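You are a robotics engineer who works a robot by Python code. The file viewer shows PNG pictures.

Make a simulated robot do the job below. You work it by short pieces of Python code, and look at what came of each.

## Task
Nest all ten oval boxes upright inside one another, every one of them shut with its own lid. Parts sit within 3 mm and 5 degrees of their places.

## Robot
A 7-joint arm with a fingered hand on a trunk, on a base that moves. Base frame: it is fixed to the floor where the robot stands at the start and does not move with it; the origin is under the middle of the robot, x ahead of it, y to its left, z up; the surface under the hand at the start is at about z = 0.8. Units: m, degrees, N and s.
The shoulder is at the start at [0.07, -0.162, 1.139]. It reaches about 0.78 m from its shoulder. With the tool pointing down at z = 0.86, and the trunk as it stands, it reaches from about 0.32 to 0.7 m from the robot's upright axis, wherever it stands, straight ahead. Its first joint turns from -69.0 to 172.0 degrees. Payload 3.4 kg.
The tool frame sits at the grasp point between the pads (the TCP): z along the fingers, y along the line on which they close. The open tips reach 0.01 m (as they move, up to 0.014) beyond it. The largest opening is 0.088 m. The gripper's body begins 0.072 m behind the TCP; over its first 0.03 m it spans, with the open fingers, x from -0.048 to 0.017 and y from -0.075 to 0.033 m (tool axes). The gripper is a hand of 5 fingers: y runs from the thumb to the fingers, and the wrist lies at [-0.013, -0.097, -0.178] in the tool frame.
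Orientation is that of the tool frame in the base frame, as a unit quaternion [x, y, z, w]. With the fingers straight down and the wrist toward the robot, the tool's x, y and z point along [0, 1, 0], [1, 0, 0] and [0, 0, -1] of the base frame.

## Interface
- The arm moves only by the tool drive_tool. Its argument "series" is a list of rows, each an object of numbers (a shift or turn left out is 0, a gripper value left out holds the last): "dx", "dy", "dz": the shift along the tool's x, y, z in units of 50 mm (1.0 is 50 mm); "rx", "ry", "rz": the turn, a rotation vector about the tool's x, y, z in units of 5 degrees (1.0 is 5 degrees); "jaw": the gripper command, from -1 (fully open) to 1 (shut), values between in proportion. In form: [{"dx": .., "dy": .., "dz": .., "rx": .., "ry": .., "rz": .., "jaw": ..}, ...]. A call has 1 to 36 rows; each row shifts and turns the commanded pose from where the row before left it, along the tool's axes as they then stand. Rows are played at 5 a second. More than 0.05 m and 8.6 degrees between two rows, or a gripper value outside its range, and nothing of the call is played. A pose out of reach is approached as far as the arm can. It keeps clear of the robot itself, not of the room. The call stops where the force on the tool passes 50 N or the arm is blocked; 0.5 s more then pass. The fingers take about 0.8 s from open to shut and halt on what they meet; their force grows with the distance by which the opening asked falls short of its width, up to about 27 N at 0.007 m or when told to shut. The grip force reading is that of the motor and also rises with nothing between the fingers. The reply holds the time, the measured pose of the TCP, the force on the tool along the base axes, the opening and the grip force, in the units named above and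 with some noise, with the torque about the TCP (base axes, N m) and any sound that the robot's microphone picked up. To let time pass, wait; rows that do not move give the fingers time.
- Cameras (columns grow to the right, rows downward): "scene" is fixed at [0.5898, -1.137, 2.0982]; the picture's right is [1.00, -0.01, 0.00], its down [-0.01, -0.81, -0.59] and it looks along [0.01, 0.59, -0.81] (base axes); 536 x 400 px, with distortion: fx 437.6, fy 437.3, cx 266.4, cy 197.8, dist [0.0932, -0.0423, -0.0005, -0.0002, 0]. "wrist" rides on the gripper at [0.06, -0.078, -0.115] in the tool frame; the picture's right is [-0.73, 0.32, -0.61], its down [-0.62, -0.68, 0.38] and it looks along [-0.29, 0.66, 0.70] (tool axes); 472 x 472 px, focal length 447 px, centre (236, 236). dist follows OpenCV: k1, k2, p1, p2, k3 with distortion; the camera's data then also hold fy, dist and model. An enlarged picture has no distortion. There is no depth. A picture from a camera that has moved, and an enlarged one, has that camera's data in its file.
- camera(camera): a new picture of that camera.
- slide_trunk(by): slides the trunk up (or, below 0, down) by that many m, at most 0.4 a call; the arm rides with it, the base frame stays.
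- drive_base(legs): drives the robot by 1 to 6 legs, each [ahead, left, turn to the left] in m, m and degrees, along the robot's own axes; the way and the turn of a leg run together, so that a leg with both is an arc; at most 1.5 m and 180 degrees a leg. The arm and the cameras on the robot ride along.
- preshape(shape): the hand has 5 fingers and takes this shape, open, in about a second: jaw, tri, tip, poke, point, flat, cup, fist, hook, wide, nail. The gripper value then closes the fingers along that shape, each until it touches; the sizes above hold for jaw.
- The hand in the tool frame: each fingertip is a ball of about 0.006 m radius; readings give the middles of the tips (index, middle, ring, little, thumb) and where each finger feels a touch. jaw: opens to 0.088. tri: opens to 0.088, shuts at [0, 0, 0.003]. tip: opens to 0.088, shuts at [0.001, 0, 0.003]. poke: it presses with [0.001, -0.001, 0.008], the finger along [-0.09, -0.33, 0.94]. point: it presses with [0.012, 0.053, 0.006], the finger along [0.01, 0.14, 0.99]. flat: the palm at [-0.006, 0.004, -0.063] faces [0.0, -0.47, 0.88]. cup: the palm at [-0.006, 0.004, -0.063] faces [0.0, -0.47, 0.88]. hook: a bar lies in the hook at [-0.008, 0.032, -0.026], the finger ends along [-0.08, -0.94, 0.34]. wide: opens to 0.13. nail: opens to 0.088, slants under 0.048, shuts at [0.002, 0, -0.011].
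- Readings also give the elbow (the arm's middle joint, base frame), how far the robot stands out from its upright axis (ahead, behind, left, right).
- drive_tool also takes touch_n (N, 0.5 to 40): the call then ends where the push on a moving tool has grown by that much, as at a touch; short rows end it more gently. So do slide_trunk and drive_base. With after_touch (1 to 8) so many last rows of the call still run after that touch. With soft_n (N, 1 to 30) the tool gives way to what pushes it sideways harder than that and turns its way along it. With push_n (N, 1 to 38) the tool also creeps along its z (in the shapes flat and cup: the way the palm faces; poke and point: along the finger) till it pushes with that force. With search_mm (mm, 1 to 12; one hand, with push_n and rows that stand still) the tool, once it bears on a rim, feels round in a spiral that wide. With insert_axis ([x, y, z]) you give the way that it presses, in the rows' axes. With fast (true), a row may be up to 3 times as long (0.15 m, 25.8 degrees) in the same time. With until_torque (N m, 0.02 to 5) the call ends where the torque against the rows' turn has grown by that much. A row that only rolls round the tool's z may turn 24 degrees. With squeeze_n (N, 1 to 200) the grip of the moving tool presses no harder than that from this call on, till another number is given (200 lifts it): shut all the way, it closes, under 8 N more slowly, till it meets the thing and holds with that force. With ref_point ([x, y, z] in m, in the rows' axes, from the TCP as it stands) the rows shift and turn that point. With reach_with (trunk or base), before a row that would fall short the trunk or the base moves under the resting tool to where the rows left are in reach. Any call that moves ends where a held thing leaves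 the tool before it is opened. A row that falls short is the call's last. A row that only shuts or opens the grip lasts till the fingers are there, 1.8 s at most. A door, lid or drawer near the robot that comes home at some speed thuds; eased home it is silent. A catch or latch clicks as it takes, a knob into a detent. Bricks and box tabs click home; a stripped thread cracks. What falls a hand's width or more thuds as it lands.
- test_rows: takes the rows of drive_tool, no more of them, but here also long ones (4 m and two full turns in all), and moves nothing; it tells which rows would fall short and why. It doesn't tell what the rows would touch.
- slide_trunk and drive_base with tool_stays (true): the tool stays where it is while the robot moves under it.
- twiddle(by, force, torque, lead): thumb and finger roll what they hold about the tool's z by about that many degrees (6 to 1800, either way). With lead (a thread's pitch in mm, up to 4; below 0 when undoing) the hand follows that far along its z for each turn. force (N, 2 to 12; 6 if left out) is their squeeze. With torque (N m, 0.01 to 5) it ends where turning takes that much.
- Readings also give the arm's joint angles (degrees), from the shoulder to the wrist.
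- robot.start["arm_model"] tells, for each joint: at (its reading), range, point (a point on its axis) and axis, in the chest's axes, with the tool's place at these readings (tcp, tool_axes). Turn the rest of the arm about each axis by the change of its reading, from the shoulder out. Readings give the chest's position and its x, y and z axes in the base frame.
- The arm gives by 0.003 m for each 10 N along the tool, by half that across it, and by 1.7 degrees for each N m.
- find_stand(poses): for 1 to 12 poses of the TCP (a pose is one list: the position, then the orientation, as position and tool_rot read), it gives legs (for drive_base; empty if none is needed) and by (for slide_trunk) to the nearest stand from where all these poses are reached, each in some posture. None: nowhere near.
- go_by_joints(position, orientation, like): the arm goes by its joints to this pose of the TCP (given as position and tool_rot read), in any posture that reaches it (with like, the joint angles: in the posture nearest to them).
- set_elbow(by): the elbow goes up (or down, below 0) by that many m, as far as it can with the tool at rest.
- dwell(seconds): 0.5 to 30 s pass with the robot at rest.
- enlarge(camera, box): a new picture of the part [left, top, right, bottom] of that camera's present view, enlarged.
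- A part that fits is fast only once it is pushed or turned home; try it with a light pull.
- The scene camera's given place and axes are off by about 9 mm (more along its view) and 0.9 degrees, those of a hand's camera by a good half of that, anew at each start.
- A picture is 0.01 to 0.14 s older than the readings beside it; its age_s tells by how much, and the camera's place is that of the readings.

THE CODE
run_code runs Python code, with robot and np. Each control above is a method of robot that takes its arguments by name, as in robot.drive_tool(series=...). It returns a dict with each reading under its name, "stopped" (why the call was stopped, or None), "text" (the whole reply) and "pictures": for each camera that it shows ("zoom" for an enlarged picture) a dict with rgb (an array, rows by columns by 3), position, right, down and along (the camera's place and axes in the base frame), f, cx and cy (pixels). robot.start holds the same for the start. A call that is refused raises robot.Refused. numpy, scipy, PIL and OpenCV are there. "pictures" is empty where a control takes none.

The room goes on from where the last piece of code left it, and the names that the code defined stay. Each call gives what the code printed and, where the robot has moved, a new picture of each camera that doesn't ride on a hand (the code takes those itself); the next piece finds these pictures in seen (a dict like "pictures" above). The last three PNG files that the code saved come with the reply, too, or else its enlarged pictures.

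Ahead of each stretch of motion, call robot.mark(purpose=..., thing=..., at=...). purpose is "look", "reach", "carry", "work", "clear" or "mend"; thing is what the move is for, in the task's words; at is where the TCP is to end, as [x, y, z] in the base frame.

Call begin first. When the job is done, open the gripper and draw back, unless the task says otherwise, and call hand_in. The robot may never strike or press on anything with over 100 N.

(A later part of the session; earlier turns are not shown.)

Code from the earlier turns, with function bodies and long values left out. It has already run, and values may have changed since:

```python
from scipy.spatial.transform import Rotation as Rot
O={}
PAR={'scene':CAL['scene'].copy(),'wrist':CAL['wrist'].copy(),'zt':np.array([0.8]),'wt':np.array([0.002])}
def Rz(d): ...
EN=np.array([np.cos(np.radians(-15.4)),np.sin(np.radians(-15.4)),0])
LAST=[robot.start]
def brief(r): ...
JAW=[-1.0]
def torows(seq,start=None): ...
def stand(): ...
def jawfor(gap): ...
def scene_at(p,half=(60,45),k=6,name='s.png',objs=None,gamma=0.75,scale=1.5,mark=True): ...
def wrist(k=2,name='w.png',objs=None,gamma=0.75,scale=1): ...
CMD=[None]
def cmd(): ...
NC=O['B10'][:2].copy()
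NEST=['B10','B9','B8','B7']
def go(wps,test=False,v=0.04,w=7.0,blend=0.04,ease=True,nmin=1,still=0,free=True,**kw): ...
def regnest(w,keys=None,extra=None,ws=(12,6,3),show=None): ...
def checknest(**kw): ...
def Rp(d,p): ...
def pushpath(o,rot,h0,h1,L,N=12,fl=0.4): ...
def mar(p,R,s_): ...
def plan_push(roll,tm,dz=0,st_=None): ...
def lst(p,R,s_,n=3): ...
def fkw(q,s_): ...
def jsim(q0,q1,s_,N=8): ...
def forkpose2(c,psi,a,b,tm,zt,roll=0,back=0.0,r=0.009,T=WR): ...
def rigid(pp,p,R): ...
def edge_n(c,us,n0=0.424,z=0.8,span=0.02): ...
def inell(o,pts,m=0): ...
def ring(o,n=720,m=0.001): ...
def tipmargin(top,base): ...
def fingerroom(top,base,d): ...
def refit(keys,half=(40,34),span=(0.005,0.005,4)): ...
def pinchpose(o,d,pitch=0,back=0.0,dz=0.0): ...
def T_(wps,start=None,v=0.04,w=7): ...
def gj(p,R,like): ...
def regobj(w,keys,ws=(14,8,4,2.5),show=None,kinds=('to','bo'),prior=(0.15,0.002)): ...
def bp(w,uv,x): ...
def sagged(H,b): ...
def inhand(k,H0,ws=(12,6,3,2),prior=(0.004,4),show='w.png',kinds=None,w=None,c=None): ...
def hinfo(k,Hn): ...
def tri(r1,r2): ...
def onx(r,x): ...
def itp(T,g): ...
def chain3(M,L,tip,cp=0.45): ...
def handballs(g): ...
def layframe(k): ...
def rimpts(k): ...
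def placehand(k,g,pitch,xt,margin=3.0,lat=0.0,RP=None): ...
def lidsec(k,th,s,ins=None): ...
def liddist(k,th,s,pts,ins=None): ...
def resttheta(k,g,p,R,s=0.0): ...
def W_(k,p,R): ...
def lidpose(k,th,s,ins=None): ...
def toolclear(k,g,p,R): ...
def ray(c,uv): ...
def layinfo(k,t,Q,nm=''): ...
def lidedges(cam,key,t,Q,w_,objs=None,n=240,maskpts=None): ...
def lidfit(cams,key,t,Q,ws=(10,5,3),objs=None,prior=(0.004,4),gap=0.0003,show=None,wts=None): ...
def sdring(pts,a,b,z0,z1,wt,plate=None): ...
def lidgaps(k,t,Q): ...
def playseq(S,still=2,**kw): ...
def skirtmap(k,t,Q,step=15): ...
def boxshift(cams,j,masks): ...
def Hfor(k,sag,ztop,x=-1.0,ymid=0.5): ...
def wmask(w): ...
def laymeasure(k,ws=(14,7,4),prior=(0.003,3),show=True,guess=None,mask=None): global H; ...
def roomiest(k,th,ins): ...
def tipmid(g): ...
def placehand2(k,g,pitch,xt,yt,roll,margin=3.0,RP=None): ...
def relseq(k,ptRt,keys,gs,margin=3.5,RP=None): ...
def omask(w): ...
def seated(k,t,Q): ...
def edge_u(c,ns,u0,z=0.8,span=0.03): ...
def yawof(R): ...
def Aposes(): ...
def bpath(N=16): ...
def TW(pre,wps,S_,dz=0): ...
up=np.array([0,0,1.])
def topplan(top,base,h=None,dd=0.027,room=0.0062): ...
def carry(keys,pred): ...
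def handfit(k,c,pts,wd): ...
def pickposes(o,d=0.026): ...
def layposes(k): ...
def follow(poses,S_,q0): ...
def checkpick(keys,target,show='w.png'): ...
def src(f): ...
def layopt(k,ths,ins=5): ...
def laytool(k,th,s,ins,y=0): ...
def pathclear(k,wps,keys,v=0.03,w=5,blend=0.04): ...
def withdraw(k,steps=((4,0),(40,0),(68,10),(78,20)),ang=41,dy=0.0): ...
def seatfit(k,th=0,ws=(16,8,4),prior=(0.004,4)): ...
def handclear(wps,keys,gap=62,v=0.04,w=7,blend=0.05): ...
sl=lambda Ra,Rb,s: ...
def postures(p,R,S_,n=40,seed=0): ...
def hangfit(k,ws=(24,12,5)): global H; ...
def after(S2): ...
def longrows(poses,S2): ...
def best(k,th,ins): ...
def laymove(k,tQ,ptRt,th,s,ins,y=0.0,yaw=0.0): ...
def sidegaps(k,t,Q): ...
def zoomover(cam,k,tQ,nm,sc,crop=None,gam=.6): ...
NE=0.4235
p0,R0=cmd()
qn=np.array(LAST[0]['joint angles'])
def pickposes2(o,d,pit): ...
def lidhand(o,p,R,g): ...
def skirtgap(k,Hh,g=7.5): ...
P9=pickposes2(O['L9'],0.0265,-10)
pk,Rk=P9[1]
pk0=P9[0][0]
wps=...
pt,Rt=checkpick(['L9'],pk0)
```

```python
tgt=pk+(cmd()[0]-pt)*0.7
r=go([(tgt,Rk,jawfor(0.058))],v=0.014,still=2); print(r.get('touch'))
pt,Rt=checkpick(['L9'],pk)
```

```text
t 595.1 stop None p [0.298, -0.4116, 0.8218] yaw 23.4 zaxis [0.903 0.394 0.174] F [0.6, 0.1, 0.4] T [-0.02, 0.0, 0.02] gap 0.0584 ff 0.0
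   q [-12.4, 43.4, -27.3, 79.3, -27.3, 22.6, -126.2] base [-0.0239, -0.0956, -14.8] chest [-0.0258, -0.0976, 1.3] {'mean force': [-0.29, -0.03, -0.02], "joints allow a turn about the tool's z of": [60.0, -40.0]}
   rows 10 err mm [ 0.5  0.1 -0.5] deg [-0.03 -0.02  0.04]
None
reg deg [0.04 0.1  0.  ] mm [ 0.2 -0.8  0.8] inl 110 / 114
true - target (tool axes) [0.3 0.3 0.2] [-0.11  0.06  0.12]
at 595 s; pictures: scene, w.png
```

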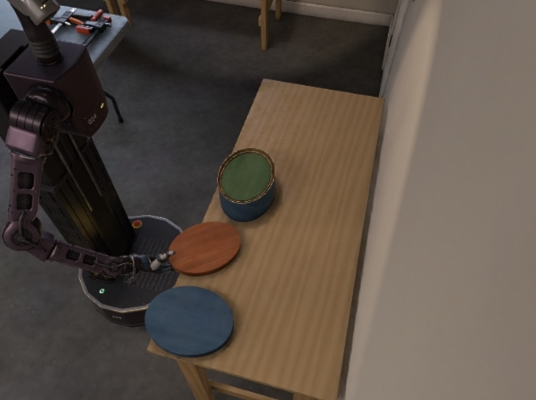

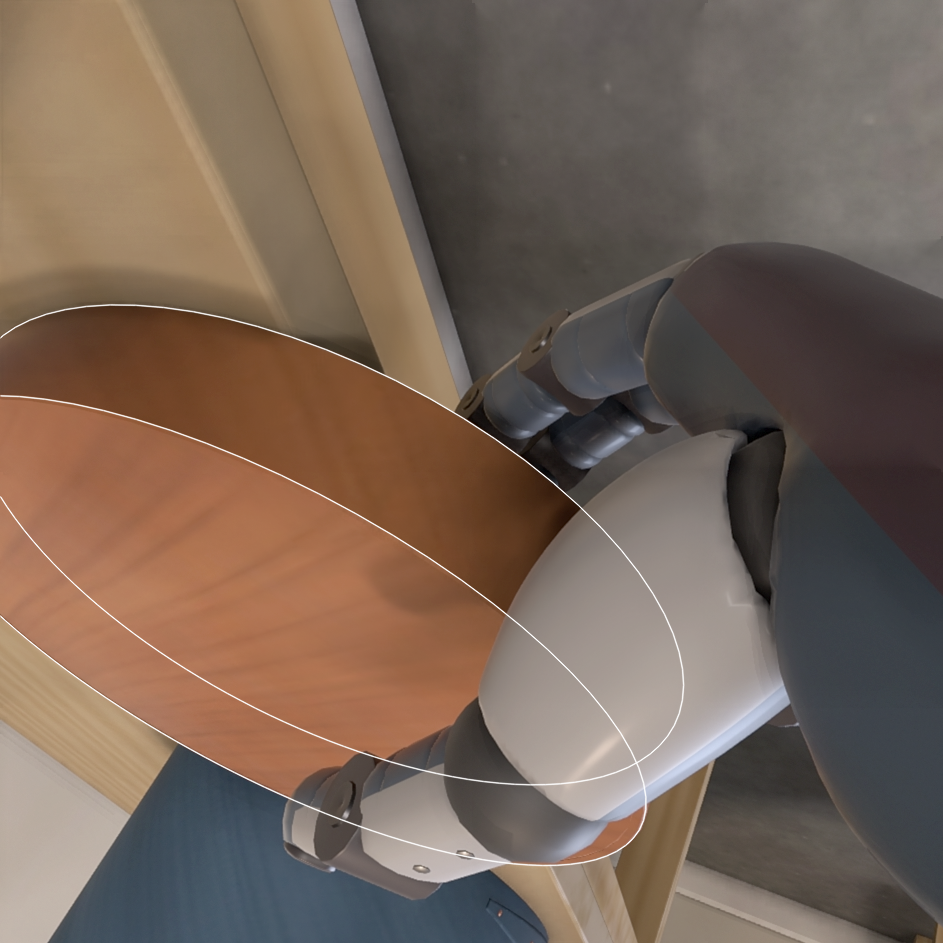

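```python
r=robot.drive_tool(series=[dict(jaw=jawfor(g)) for g in(.038,.024,.012)]+[dict(jaw=1),dict(jaw=1)]); JAW[0]=1; brief(r); print(r['fingertips'])
assert 0.004<r['finger_gap']<0.014
H=Hfor(9,14,-24); robot.mark(purpose='carry',thing='lid 9',at=[float(x) for x in laytool(9,9.5,2,5)[0]])
p0,R0=cmd(); r=go([(p0+0.06*up,R0)],v=0.009,still=2); print(r['fingertips'])
c,w=hangfit(9,ws=(30,14,6)); layopt(9,(7,8,9,10))
```

```text
t 598.3 stop None p [0.2981, -0.4114, 0.8221] yaw 22.8 zaxis [0.901 0.395 0.178] F [0.0, 1.3, 0.7] T [-0.02, -0.15, 0.06] gap 0.0067 ff 26.6
   q [-12.4, 43.3, -27.2, 79.2, -27.3, 22.8, -126.4] base [-0.0239, -0.0956, -14.7] chest [-0.0258, -0.0975, 1.3] {'mean force': [-0.11, 0.23, -0.1], 'touch': [[0.0043, 0.0178, -0.0222], [-0.0059, 0.0016, 0.0041], [-0.0243, 0.016, -0.0241], None, [0.0002, -0.0036, 0.001]], "joints allow a turn about the tool's z of": [60.0, -40.0]}
[[0.004, 0.0039, -0.0003], [-0.0079, 0.0038, 0.0029], [-0.0209, -0.0058, -0.0493], [-0.0299, -0.007, -0.0538], [0.0001, -0.0075, 0.0003]]
t 600.6 stop None p [0.2985, -0.4106, 0.8813] yaw 22.6 zaxis [0.902 0.394 0.175] F [0.1, 0.5, -1.2] T [-0.02, 0.06, -0.01] gap 0.0043 ff 26.9
   q [-17.3, 53.2, -26.3, 96.0, -25.9, 13.1, -119.9] base [-0.0239, -0.0956, -14.8] chest [-0.0256, -0.0978, 1.3] {'mean force': [0.02, -0.24, -0.96], 'touch': [[0.0066, 0.0016, 0.0012], [-0.0046, 0.0006, 0.0073], [-0.0239, 0.0095, -0.0296], None, [0.0005, -0.0044, 0.0]], "joints allow a turn about the tool's z of": [70.0, -60.0]}
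   rows 11 err mm [ 0.7  1.  -0.7] deg [-0.1  -0.14  0.  ]
[[0.0069, 0.0034, 0.0005], [-0.0067, 0.0037, 0.0024], [-0.0208, -0.0033, -0.0547], [-0.0304, -0.0045, -0.059], [0.0012, -0.0076, 0.0006]]
lidfit [('s', 'far', 124, -0.1, 0.2), ('s', 'in', 95, -0.3, 0.3), ('s', 'bo', 94, 0.1, 0.2), ('w', 'far', 113, 0.0, 0.2), ('w', 'in', 35, 0.2, 0.2), ('w', 'bo', 30, -0.1, 0.4)] gap [-0.5  0.   0.3]
in hand: apex top [ -1.   -9.3 -23.2] sag 13.6 yaw 2.2 roll 3.0
7 (-6.2, 1) (array([ 4.1, -0.6,  0.1]), np.float64(2.99)) [('B9', 1.5, [121.0, -0.0, 903.0]), ('B10', 2.8, [23.0, 93.0, 915.0])] pitch -6.5
8 (-1.9, 1) (array([ 3.8, -0.6,  0.2]), np.float64(3.01)) [('B9', 1.5, [121.0, -0.0, 903.0]), ('B10', 3.0, [36.0, 91.0, 915.0])] pitch -5.5
9 (2.4, 1) (array([ 3.6, -0.6,  0.2]), np.float64(3.05)) [('B9', 1.5, [121.0, -0.0, 903.0]), ('B10', 3.2, [44.0, 88.0, 915.0])] pitch -4.5
10 (6.8, 1) (array([ 2.9, -0.1, -0.2]), np.float64(2.89)) [('B9', 1.5, [121.0, -0.0, 903.0]), ('B10', 3.4, [52.0, 86.0, 915.0])] pitch -3.5
at 601 s; pictures: scene, s.png, w.png
```

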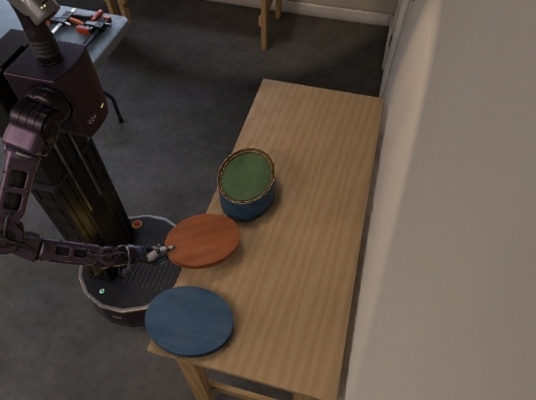

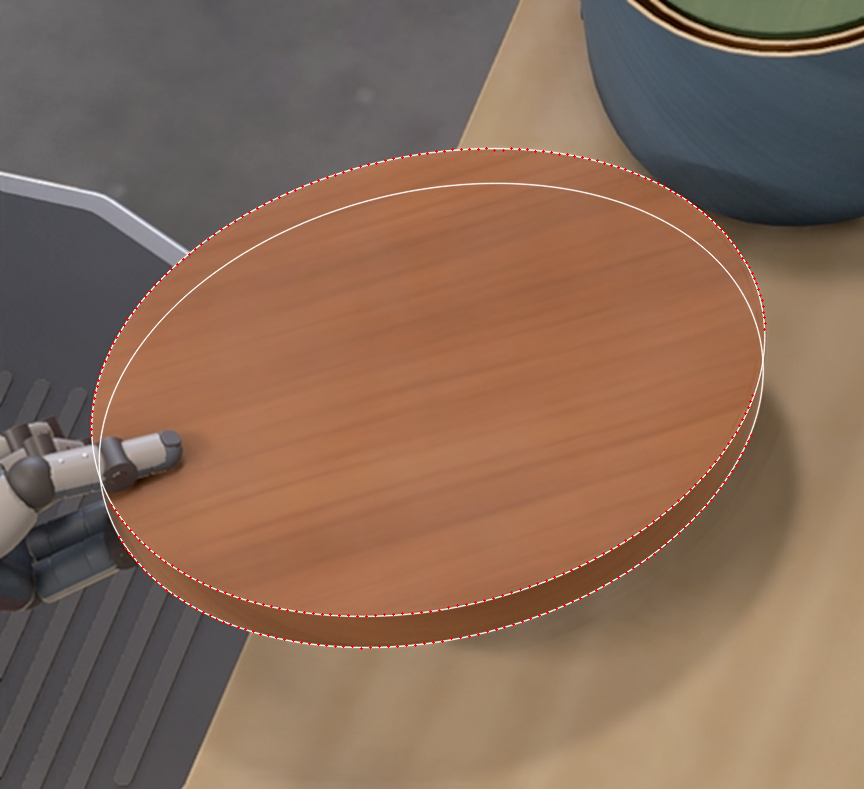

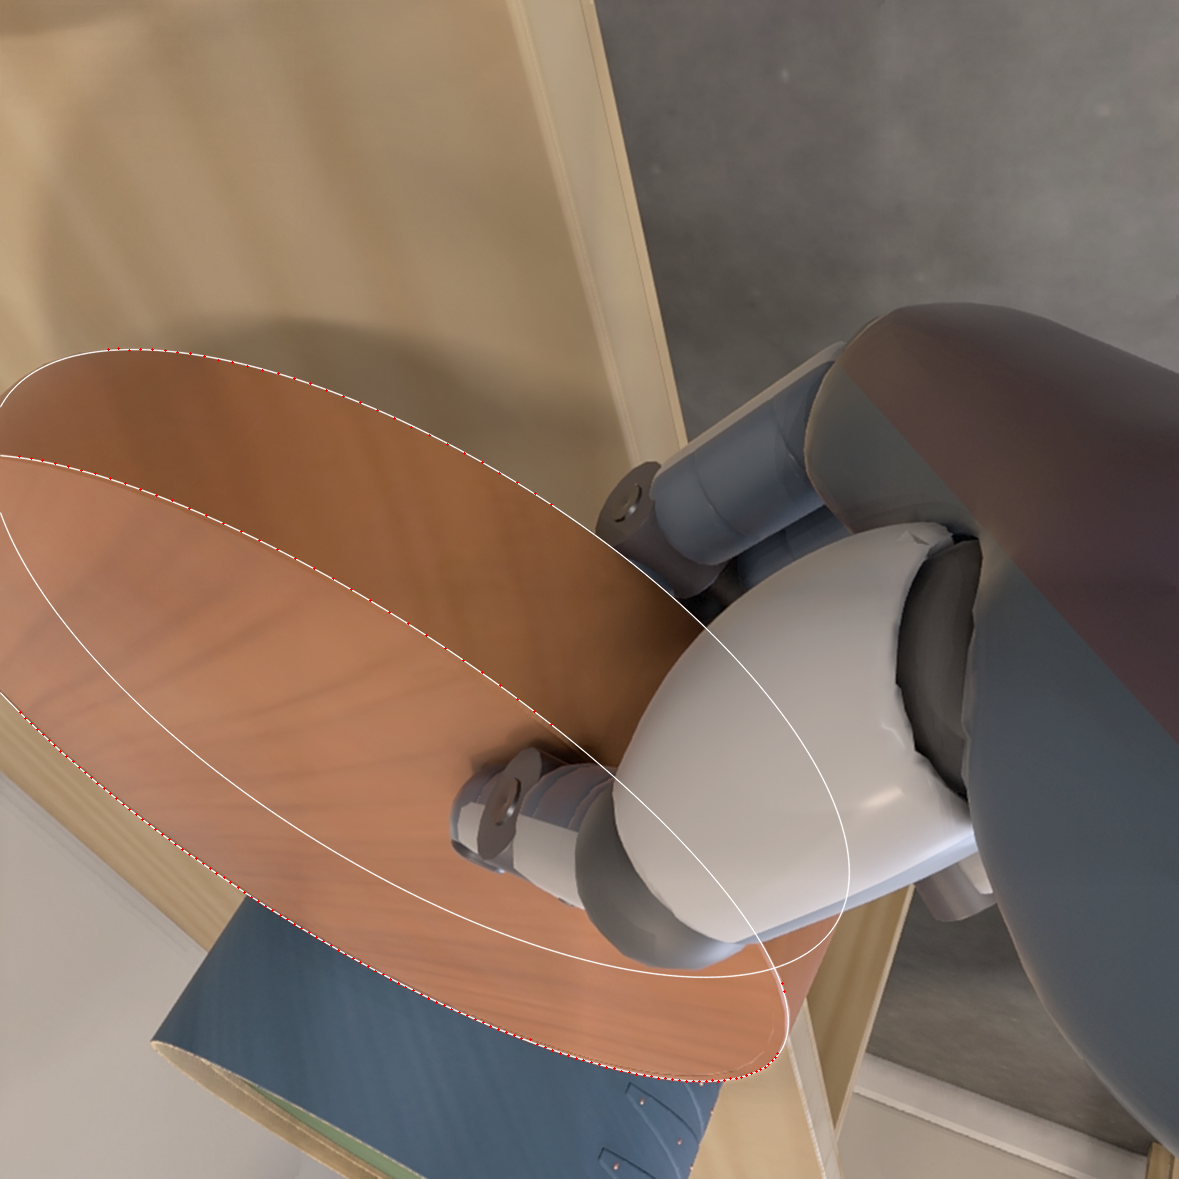

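```python
p0,R0=cmd(); pl,Rl=laytool(9,9.7,3,-18,y=-0.3); ph=pl+0.03*up
p1=p0+np.array([0.01,-0.005,0]); p1[2]=0.985; pm=p0+0.5*(ph-p0); pm[2]=ph[2]+0.003
wps=[(p1,sl(R0,Rl,0.06)),(pm,sl(R0,Rl,0.5)),(ph,Rl),(pl,Rl)]; go(wps,test=True,v=0.026,w=4.5); cl=pathclear(9,wps,['B10','L10'],v=0.026,w=4.5); print(cl,np.round(ph,3))
print(follow([(p0,R0)]+wps,stand(),LAST[0]['joint angles']))
```

```text
19 every row is in reach
[40, 39, 38, 39, 41, 42, 44, 48, 52, 54, 55, 53, 51, 48, 46, 41, 31, 19, 11] [ 0.505 -0.219  1.013]
([48, 29, 37, 24, 26], array([ 57.,  28., -77.,  60., -53.,  55., -90.]))
at 601 s; pictures: scene
```

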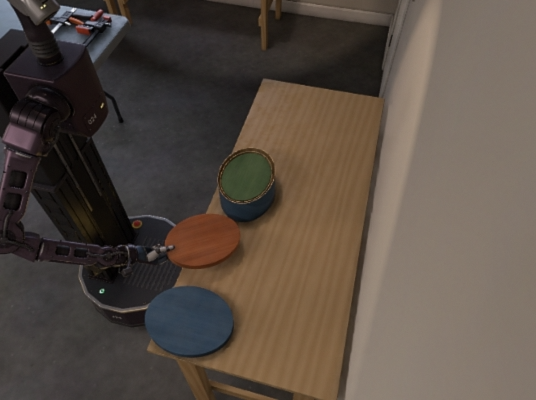

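```python
r=go(wps,v=0.024,w=4.0,still=2); print(r['fingertips'])
tQ,ptRt,wr,c=laymeasure(9,ws=(26,14,7,4),prior=(0.005,4))
```

```text
t 606.1 stop None p [0.503, -0.22, 0.9854] yaw 44.8 zaxis [0.204 0.977 0.067] F [-0.6, -0.7, -0.7] T [-0.02, 0.01, -0.01] gap 0.005 ff 27.1
   q [64.3, 29.4, -91.6, 62.1, -38.9, 49.1, -95.7] base [-0.0239, -0.0956, -14.8] chest [-0.0239, -0.097, 1.2994] {'mean force': [-0.26, -0.23, -0.96], 'touch': [[0.0053, 0.0006, 0.0024], [-0.0039, 0.0017, 0.0058], None, None, [0.0002, -0.0026, -0.0002]], "joints allow a turn about the tool's z of": [30.0, -70.0]}
   rows 23 err mm [-2.  -1.2  2.3] deg [ 0.05  0.06 -0.13]
[[0.0065, 0.0046, 0.0008], [-0.0081, 0.0039, 0.0011], [-0.0215, -0.0037, -0.0548], [-0.0304, -0.0045, -0.059], [-0.0001, -0.0067, -0.0001]]
reg deg [-0.02  0.01 -0.01] mm [ 0.5 -0.1 -0.4] inl 165 / 174
lidfit [('s', 'far', 123, 0.1, 0.1), ('s', 'in', 85, -0.2, 0.2), ('s', 'bo', 75, 0.1, 0.2), ('w', 'far', 75, 0.1, 0.2), ('w', 'in', 34, 1.2, 1.7), ('w', 'bo', 30, -0.5, 0.5)] gap [-0.1  0.2  0.2]
guess tilt 9.6 roll 0.0 yaw -0.2 | far corner s 2.4 y 0.4 over rim 18.5 | near bottom x -120.1 y 1.1 z 966.9
both tilt 9.6 roll 0.6 yaw -0.7 | far corner s 2.4 y -0.9 over rim 18.2 | near bottom x -120.0 y 1.9 z 966.8
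in hand: apex top [ -1.6  -9.2 -23.1] sag 13.7 yaw 2.7 roll 3.7
true-cmd [-0.1  0.4 -1.5] hand clear (28.1, 1) [('B9', 18.3, [119.0, -5.0, 908.0]), ('B10', 13.5, [130.0, -7.0, 914.0])]
at 606 s; pictures: scene, s.png, w.png
```

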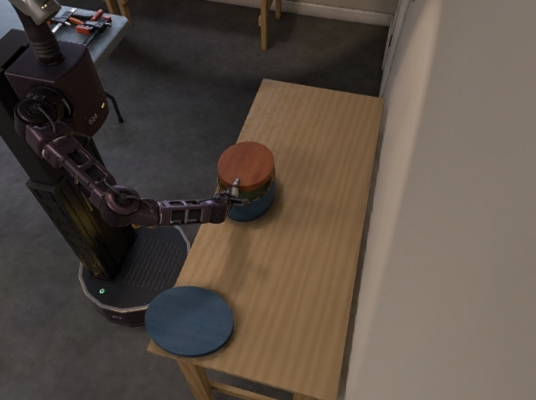

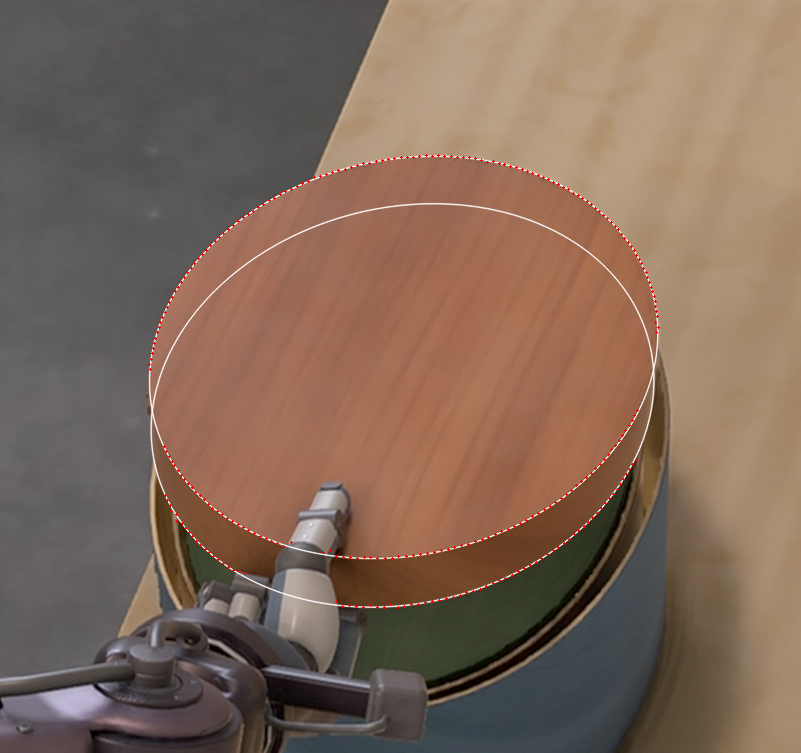

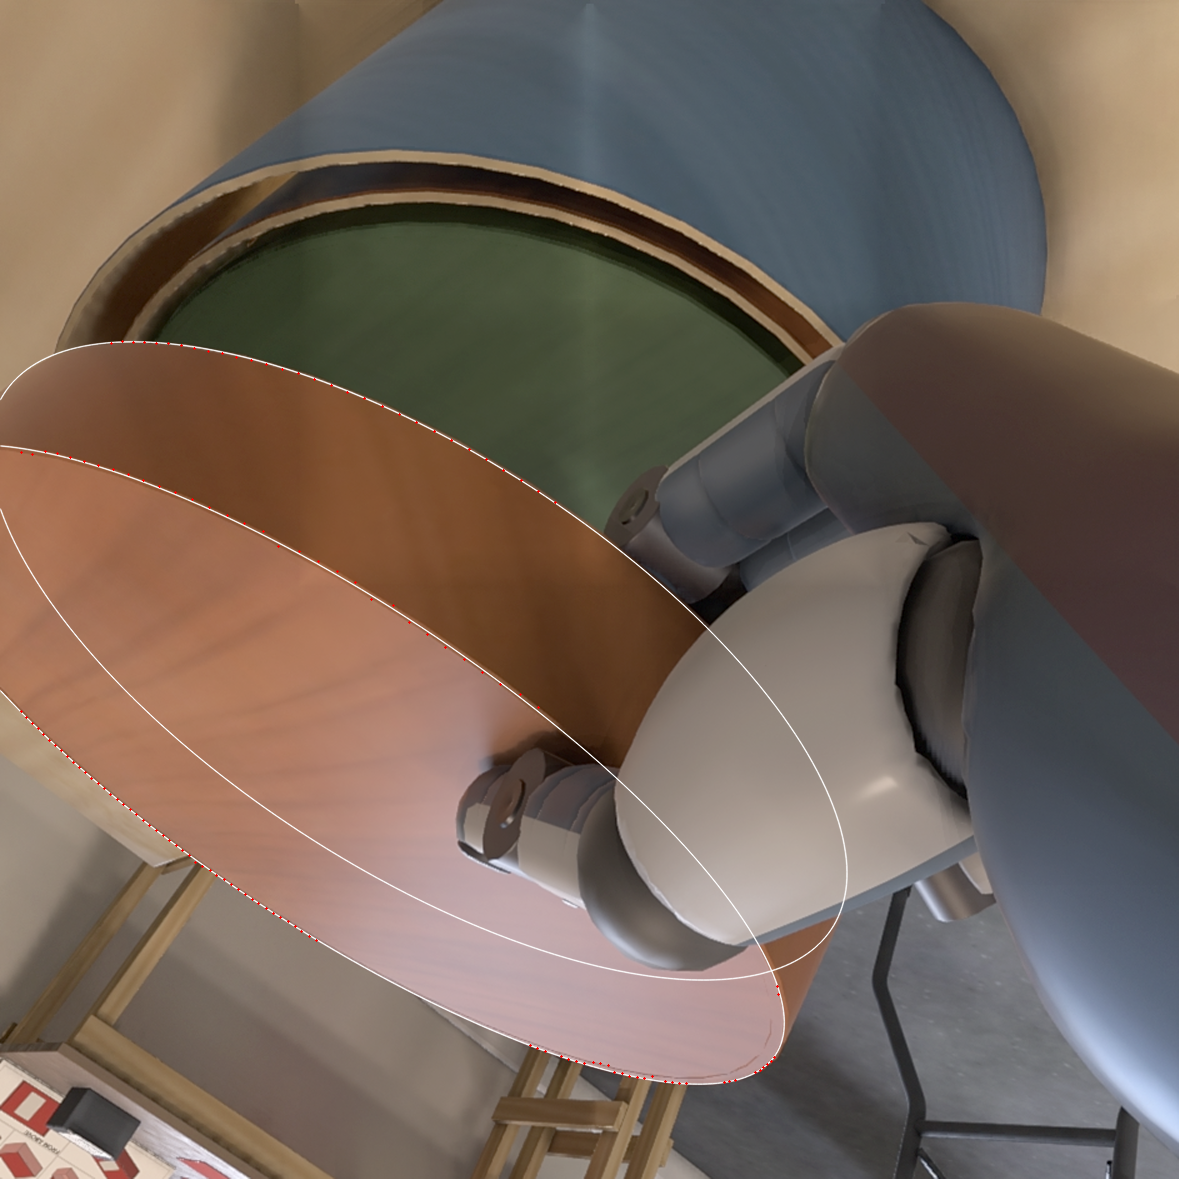

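```python
pc1,Rc1,_,_=laymove(9,tQ,ptRt,10,3.0,-7,y=-0.2); pc,Rc,pn,Rn=laymove(9,tQ,ptRt,10,2.8,6,y=-0.2); print(toolclear(9,4,pn,Rn))
r=go([(pc1,Rc1),(pc,Rc)],v=0.004,w=0.8,blend=0.004,still=2); print(r['fingertips'])
tQ,ptRt,wr,c=laymeasure(9,ws=(12,7,4),prior=(0.002,1.5))
pt,Rt=ptRt; dcmd=cmd()[0]-pt; yt=-0.5
keys=[(9,-1.5,0,yt,0),(14,2,0,yt,2),(22,9,-1.5,yt,5),(32,17,-5,yt,7),(44,25,-11,yt,8),(56,32,-18,yt,8),(62,36,-23,yt,8)]
S=relseq(9,ptRt,keys,np.arange(10,63,4),margin=5.2,RP=rimpts(9))
```

```text
(6.0, 1)
t 608.1 stop None p [0.5067, -0.2188, 0.9623] yaw 37.2 zaxis [0.194 0.979 0.059] F [-0.3, 0.7, -1.0] T [-0.04, 0.01, 0.03] gap 0.0045 ff 27.2
   q [61.9, 26.2, -90.5, 55.3, -38.8, 51.5, -100.0] base [-0.0239, -0.0956, -14.8] chest [-0.0238, -0.0969, 1.2994] {'mean force': [-0.14, -0.66, -1.04], 'touch': [[0.0061, 0.0008, 0.002], [-0.0055, 0.0018, 0.0057], None, None, [-0.0002, -0.004, -0.0002]], "joints allow a turn about the tool's z of": [20.0, -60.0]}
   rows 10 err mm [1.3 0.4 0.4] deg [ 0.03  0.15 -0.29]
[[0.0065, 0.0046, 0.0008], [-0.0067, 0.0038, 0.0017], [-0.0215, -0.0037, -0.0548], [-0.0304, -0.0045, -0.059], [-0.0001, -0.0067, -0.0001]]
reg deg [-0.    0.03  0.02] mm [-0.2  0.1 -0.3] inl 126 / 133
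lidfit [('s', 'far', 123, 0.1, 0.1), ('s', 'in', 83, -0.2, 0.3), ('s', 'bo', 74, 0.1, 0.2), ('w', 'far', 85, 0.0, 0.2), ('w', 'in', 35, 1.1, 1.5), ('w', 'bo', 31, -0.3, 0.5)] gap [-0.2  0.1  0.1]
guess tilt 10.3 roll 0.2 yaw -0.2 | far corner s 1.8 y -1.5 over rim -6.1 | near bottom x -120.2 y -0.8 z 945.3
both tilt 10.0 roll -0.0 yaw -0.6 | far corner s 2.4 y -2.8 over rim -5.1 | near bottom x -119.7 y -0.4 z 945.1
in hand: apex top [ -2.   -9.  -22.8] sag 13.4 yaw 3.1 roll 3.6
true-cmd [-0.5 -0.8 -0.9] hand clear (6.9, 1) [('B9', 1.3, [93.0, 57.0, 908.0]), ('B10', 2.3, [54.0, -87.0, 914.0])]
start [  4.   -3.2 -90.8  -0.8  -2.8]
10 [-92.5  -1.6 961.2] tip [-90.8  -0.5 950.1] 1 (6.4, 1) (np.float64(13.6), 0, 13)
14 [-92.3  -2.  960.8] tip [-90.8  -0.5 947.7] 1 (6.0, 1) (np.float64(13.2), 0, 13)
18 [-92.4  -2.4 960.1] tip [-91.5  -0.5 944.9] 1 (5.8, 1) (np.float64(13.2), 0, 14)
22 [-92.2  -3.  958.6] tip [-92.3  -0.5 941.4] 1 (5.5, 1) (np.float64(12.8), 0, 14)
26 [-92.5  -3.4 956.8] tip [-93.7  -0.5 937.7] 1 (5.2, 1) (np.float64(12.4), 0, 15)
30 [-92.4  -3.9 955.1] tip [-95.1  -0.5 934. ] 1 (5.2, 1) (np.float64(12.0), 0, 15)
34 [-92.4  -4.4 953.8] tip [-96.8  -0.5 931. ] 1 (5.2, 1) (np.float64(11.6), 0, 15)
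38 [-92.7  -4.8 953. ] tip [-98.8  -0.5 928.5] 1 (5.2, 1) (np.float64(11.4), 0, 15)
42 [-92.7  -5.2 952.6] tip [-100.8   -0.5  926.5] 1 (5.2, 1) (np.float64(11.2), 0, 16)
46 [-92.9  -5.6 952.4] tip [-103.    -0.5  924.9] 1 (5.2, 1) (np.float64(11.0), 0, 17)
50 [-93.2  -5.9 952.6] tip [-105.3   -0.5  923.8] 1 (5.2, 1) (np.float64(11.0), 0, 17)
54 [-93.3  -6.2 953.2] tip [-107.6   -0.5  923.1] 1 (5.2, 1) (np.float64(11.0), 0, 18)
58 [-93.7  -6.5 954. ] tip [-110.5   -0.5  922.6] 1 (5.2, 1) (np.float64(10.8), 0, 19)
62 [-94.3  -6.8 954. ] tip [-113.8   -0.5  921.6] 1 (5.2, 1) (np.float64(10.6), 0, 21)
at 608 s; pictures: scene, s.png, w.png
```

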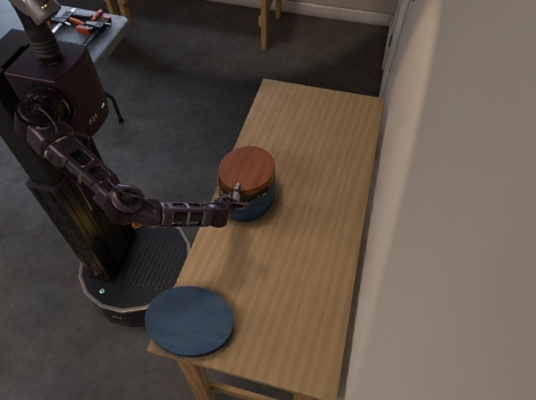

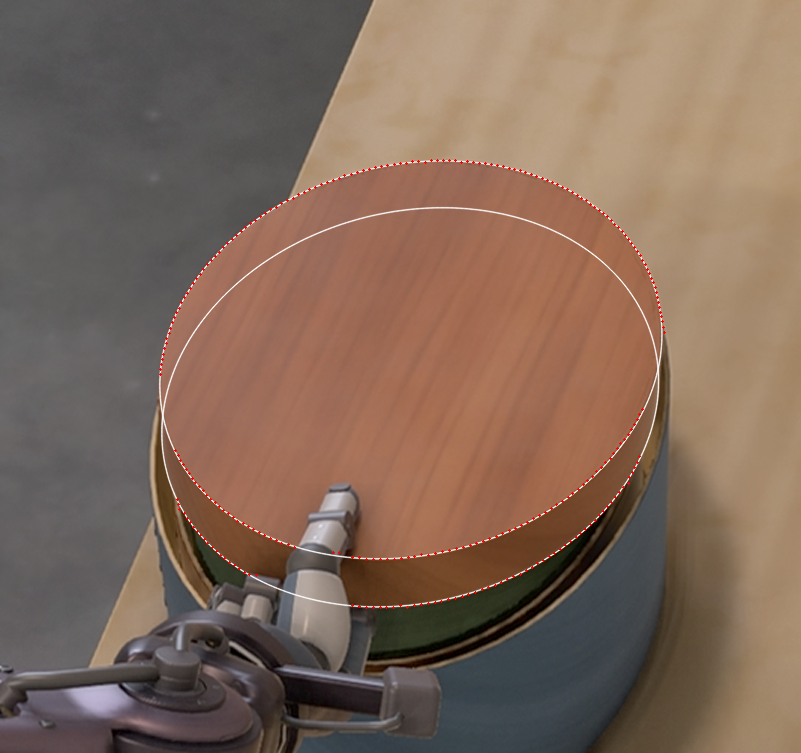

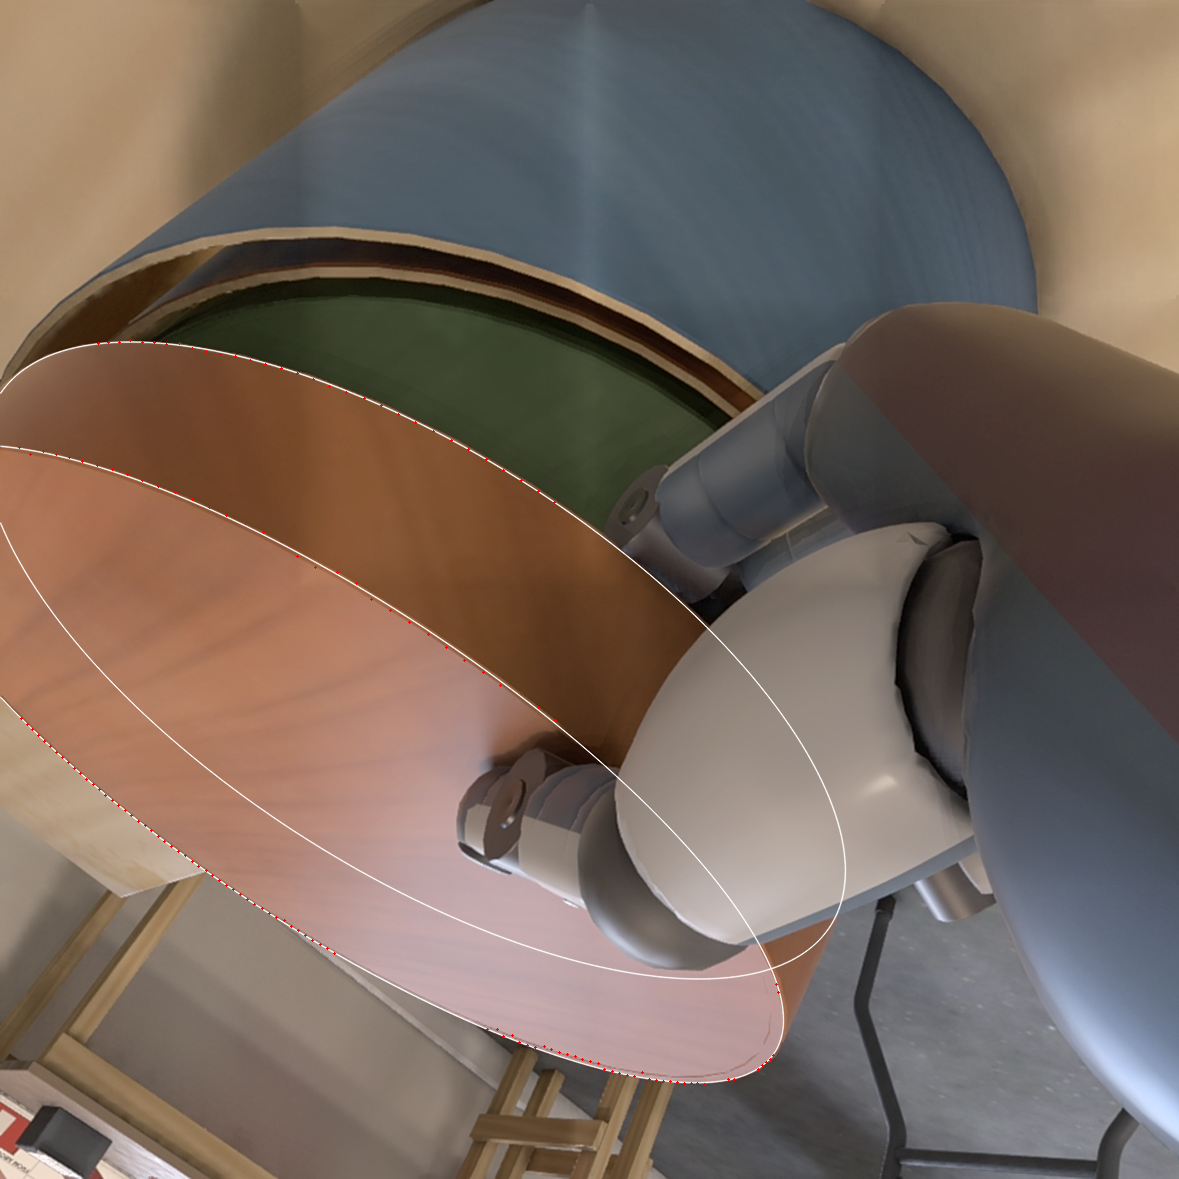

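```python
def relseq2(k,ptRt,keys,gs,margin=5.2,g0=12,gw=24):
    c0,F,_=layframe(k); pt,Rt=ptRt; pl=(pt-c0)@F*1e3; Rl=F.T@Rt; p0_=np.degrees(-np.arcsin(Rl[2,2])); tp=pl+Rl@tipmid(4); r0=np.degrees(np.arctan2(*(Rp(0,p0_).T@Rl)[1::-1,0]))
    K=np.array([(4,p0_,tp[0],tp[1],r0)]+[(g,pi_,tp[0]+dx,yt,ro) for g,pi_,dx,yt,ro in keys],float); RP=rimpts(k); print('start',np.round(K[0],1))
    q0,R0_,*_=placehand2(k,*K[0],margin=margin,RP=RP); dp=pl-q0; dr=Rot.from_matrix(Rl@R0_.T).as_rotvec(); out=[]
    for g in gs:
        q,R,part,rp,tp_=placehand2(k,g,*[np.interp(g,K[:,0],K[:,i]) for i in(1,2,3,4)],margin=margin,RP=RP); f=max(0,1-(g-4)/22); fr=np.clip(1-(g-g0)/gw,0,1); q=q+f*dp; R=Rot.from_rotvec(fr*dr).as_matrix()@R
        out.append((*W_(k,q,R),g)); print(round(g),np.round(q,1),toolclear(k,g,*out[-1][:2]),resttheta(k,g,q,R)[0],end=' | ')
    return out
pc,Rc,pn,Rn=laymove(9,tQ,ptRt,10,2.6,6,y=-0.2); print(toolclear(9,4,pn,Rn),np.round((pn-pt)@layframe(9)[1]*1e3,1))
yt=-0.6; keys=[(9,-2,0,yt,-2),(14,1.5,0,yt,0),(22,9,-1.5,yt,3.5),(32,17,-5,yt,6),(44,25,-11,yt,7.5),(56,32,-18,yt,8),(62,36,-23,yt,8)]
S=relseq2(9,(pn,Rn),keys,np.arange(10,63,4))
seq=[(pc,Rc,1),(pc,Rc,1)]+[(p+dcmd,R,jawfor(g/1e3)) for p,R,g in S]; d=layframe(9)[1]@np.array([-np.cos(np.radians(38)),0,np.sin(np.radians(38))])
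print(robot.test_rows(series=torows(seq+[(seq[-1][0]+d*s,seq[-1][1],seq[-1][2]) for s in(0.04,0.08)],cmd()))['text'][:30])
```

```text
(6.2, 1) [ 0.2  0.5 -0.8]
start [  4.   -3.2 -90.6  -0.4  -2.8]
10 [-92.4  -1.4 961.1] (5.9, 1) 13.4 | 14 [-92.2  -1.6 960.8] (5.6, 1) 13.2 | 18 [-92.2  -2.1 960.2] (5.5, 1) 13.2 | 22 [-92.   -2.6 958.7] (5.4, 1) 12.8 | 26 [-92.3  -3.1 957.1] (5.2, 1) 12.4 | 30 [-92.2  -3.6 955.3] (5.2, 1) 12.0 | 34 [-92.2  -4.1 954. ] (5.2, 1) 11.6 | 38 [-92.4  -4.6 953.2] (5.2, 1) 11.4 | 42 [-92.5  -5.1 952.6] (5.2, 1) 11.2 | 46 [-92.7  -5.5 952.5] (5.2, 1) 11.2 | 50 [-93.   -5.9 952.6] (5.2, 1) 11.0 | 54 [-93.1  -6.2 953.2] (5.2, 1) 11.0 | 58 [-93.5  -6.6 953.9] (5.2, 1) 10.8 | 62 [-94.1  -6.9 954. ] (5.2, 1) 10.6 | every row is in reach
fingerti
at 608 s; pictures: scene
```

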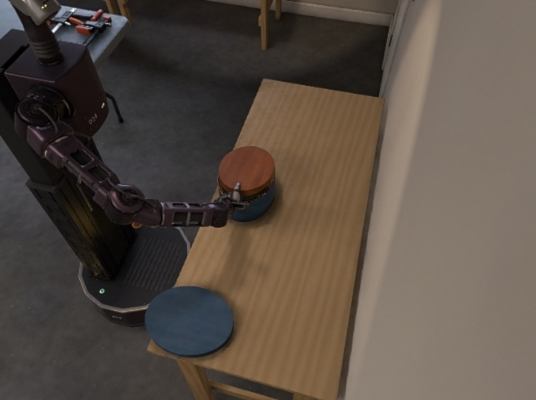

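```python
def playrows(seq,still=2):
    r=robot.drive_tool(series=torows(seq,cmd())+[dict(dx=0.0)]*still); brief(r); JAW[0]=seq[-1][2]; CMD[0]=(seq[-1][0],seq[-1][1]) if not r['stopped'] else None; return r
robot.mark(purpose='carry',thing='lid 9',at=[float(x) for x in S[-1][0]])
r=playrows(seq)
t,Q=lidpose(9,9.6,4)
tQ,ptRt,wr,c=laymeasure(9,ws=(20,10,5),prior=(0.004,3),guess=(t,Q),mask=lambda w:wmask(w)|omask(w))
```

```text
t 612.0 stop None p [0.5118, -0.2224, 0.9526] yaw -117.1 zaxis [ 0.201  0.782 -0.59 ] F [-0.3, 0.1, -1.4] T [0.03, -0.02, -0.02] gap 0.0609 ff 0.1
   q [86.8, 15.1, -122.7, 63.9, -57.3, 51.2, -50.1] base [-0.0239, -0.0956, -14.8] chest [-0.0236, -0.0966, 1.2995] {'mean force': [0.31, -0.07, -0.7], "joints allow a turn about the tool's z of": [30.0, -40.0]}
reg deg [0.01 0.01 0.01] mm [-0.  -0.3  0.3] inl 74 / 76
lidfit [('s', 'far', 97, 0.0, 0.2), ('s', 'in', 73, -0.1, 0.3), ('s', 'bo', 67, 0.5, 0.7), ('w', 'far', 15, 0.2, 0.3), ('w', 'in', 27, -1.7, 1.9), ('w', 'bo', 27, 0.6, 0.6)] gap [-0.2  0.5  0.4]
guess tilt 9.6 roll 0.0 yaw -0.0 | far corner s 4.0 y -0.0 over rim -21.7 | near bottom x -118.4 y -0.0 z 926.9
both tilt 9.9 roll -2.2 yaw 0.7 | far corner s 2.1 y 1.7 over rim -20.6 | near bottom x -120.1 y -1.3 z 929.1
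in hand: apex top [ -5.2  13.5 -17.2] sag -26.1 yaw -4.4 roll -9.2
true-cmd [-0.3 -1.4 -1.9] hand clear (4.6, 1) [('B9', 0.5, [117.0, 17.0, 908.0]), ('B10', 1.0, [89.0, 70.0, 914.0])]
at 612 s; pictures: scene, s.png, w.png
```

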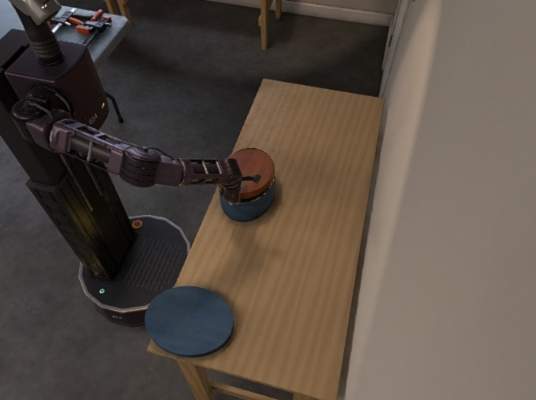

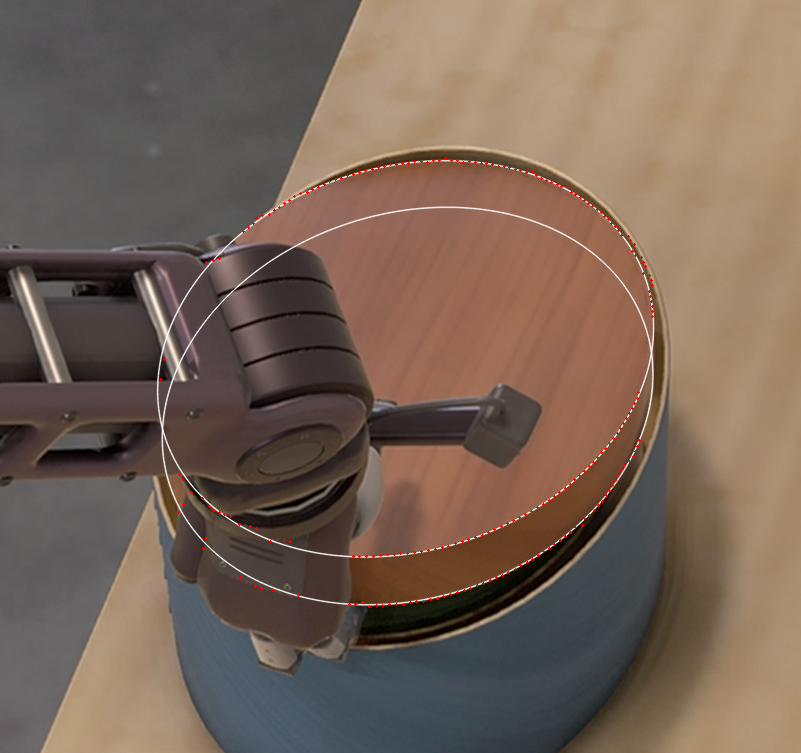

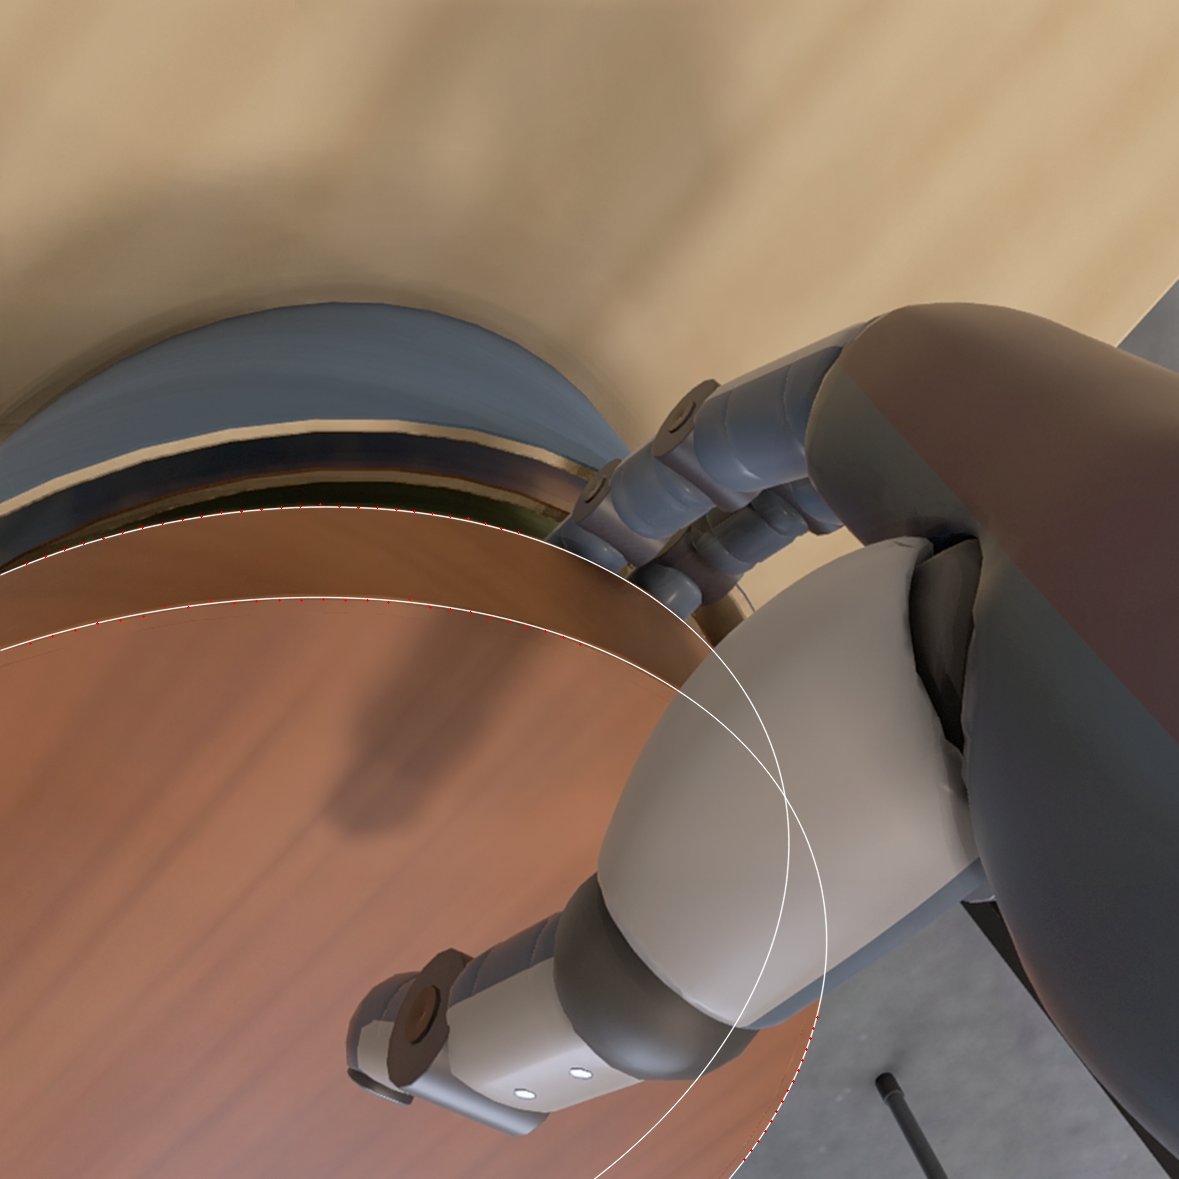

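```python
dcmd=cmd()[0]-ptRt[0]
r=withdraw(9,ang=37,dy=0.0)
tb,Qb=seatfit(9,prior=(0.004,4),ws=(24,12,6,4))
```

```text
[(5.4, 0), (28.6, 0), (63.3, 0), (81.0, 0)]
t 613.3 stop None p [0.4965, -0.2832, 1.0212] yaw -117.1 zaxis [ 0.201  0.782 -0.59 ] F [0.2, 0.0, 0.0] T [0.01, 0.05, -0.01] gap 0.0604 ff 0.0
   q [96.7, 26.0, -123.4, 74.1, -55.5, 56.2, -51.9] base [-0.0239, -0.0956, -14.7] chest [-0.0233, -0.0964, 1.2994] {'mean force': [-0.05, 0.34, 0.09], "joints allow a turn about the tool's z of": [30.0, -180.0]}
None []
Traceback (most recent call last):
  File "code277", line 9, in seatfit
    key='L%d'%k; w=wrist(name=None); w['mask']=wmask(w)|omask(w); wr=regnest(w,keys=[j for j in NEST if j[0]=='B' and j!='B%d'%k],extra=silmask(w,key,t,Q,grow=14)) if k<10 else w
                                                                     ~~~~~~~^^^^^^^^^^^^^^^^^^^^^^^^^^^^^^^^^^^^^^^^^^^^^^^^^^^^^^^^^^^^^^^^^^^^^^^^^^^^^^^^^^^^^^^
  File "code90", line 18, in regnest
    p=opt.least_squares(g,p,x_scale=[.1]*3+[.001]*3).x
      ~~~~~~~~~~~~~~~~~^^^^^^^^^^^^^^^^^^^^^^^^^^^^^
  File "code90", line 17, in g
    def g(p): r=f(p); return np.r_[np.sign(r)*fs*np.sqrt(np.log1p((r/fs)**2))/3,p[:3]/0.15,p[3:]/0.0012]
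                ~^^^
  File "code90", line 16, in <lambda>
    f=lambda p:np.concatenate([pxres(mk(p),uv,curve(O[k],kd))-{'ro':.5,'ri':-.5}.get(kd,0) for k,kd,uv in obs])
               ~~~~~~~~~~~~~~^^^^^^^^^^^^^^^^^^^^^^^^^^^^^^^^^^^^^^^^^^^^^^^^^^^^^^^^^^^^^^^^^^^^^^^^^^^^^^^^^^
ValueError: need at least one array to concatenate
at 613 s; pictures: scene, 2659_zoom.png, 2660_zoom.png, 2661_zoom.png
```

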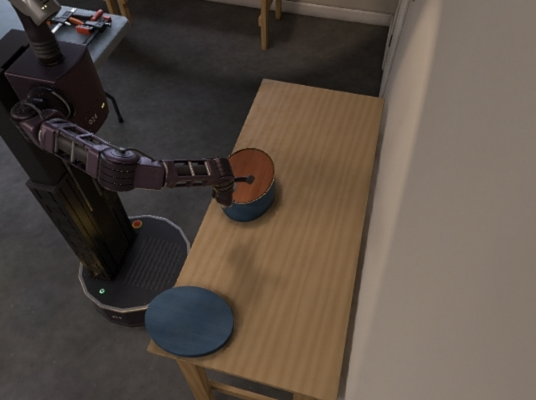

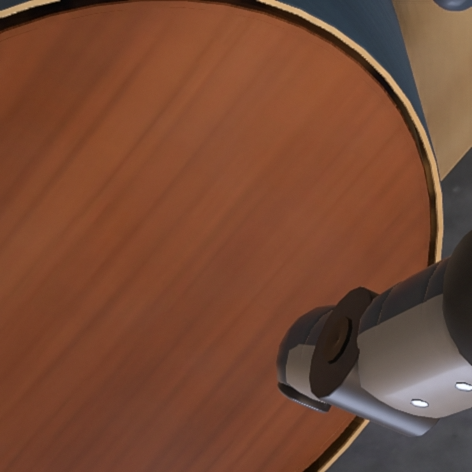

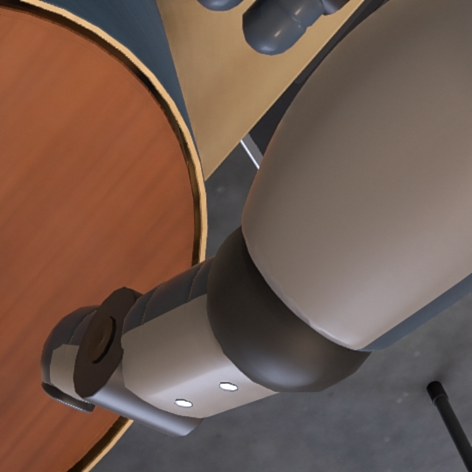

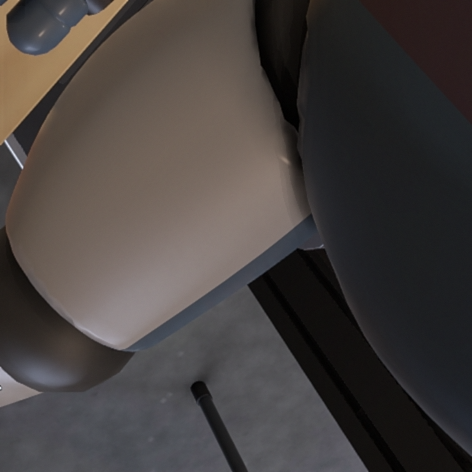

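```python
k=9; b=O['B9']; c0,F,_=layframe(9); h=PAR['sL9'][2]; t,Q=np.r_[b[:2],b[6]+0.0034-h],F
w=wrist(name=None); w['mask']=wmask(w)|omask(w); wr=regnest(w,keys=['B10']); c=scene_at(np.r_[NC,0.9],half=(42,42),name=None)
tb,Qb=lidfit([c,wr],'L9',t,Q,ws=(14,8,4),prior=(0.004,3),objs={j:O[j] for j in NEST},show=['s.png','w.png'],gap=0.0004); layinfo(9,tb,Qb,'fit')
print('centre off (along,left)',np.round((tb-c0)@F*1e3,1)[:2],'top %.4f, seated %.4f'%((tb+Qb[:,2]*h)[2],b[6]+0.0034))
```

```text
reg deg [-0.03  0.01  0.02] mm [-0.5 -0.2 -0.4] inl 82 / 82
lidfit [('s', 'far', 94, 0.0, 0.2), ('s', 'in', 15, 3.9, 3.9), ('w', 'far', 6, 0.0, 0.2), ('w', 'in', 2, -1.1, 1.1)] gap [-0.1  0.1  0. ]
fit tilt -0.7 roll 0.0 yaw -1.1 | far corner s 2.2 y -1.5 over rim -20.3 | near bottom x -123.6 y 3.4 z 884.5
centre off (along,left) [-0.1  0.9] top 0.9101, seated 0.9111
at 613 s; pictures: s.png, w.png
```

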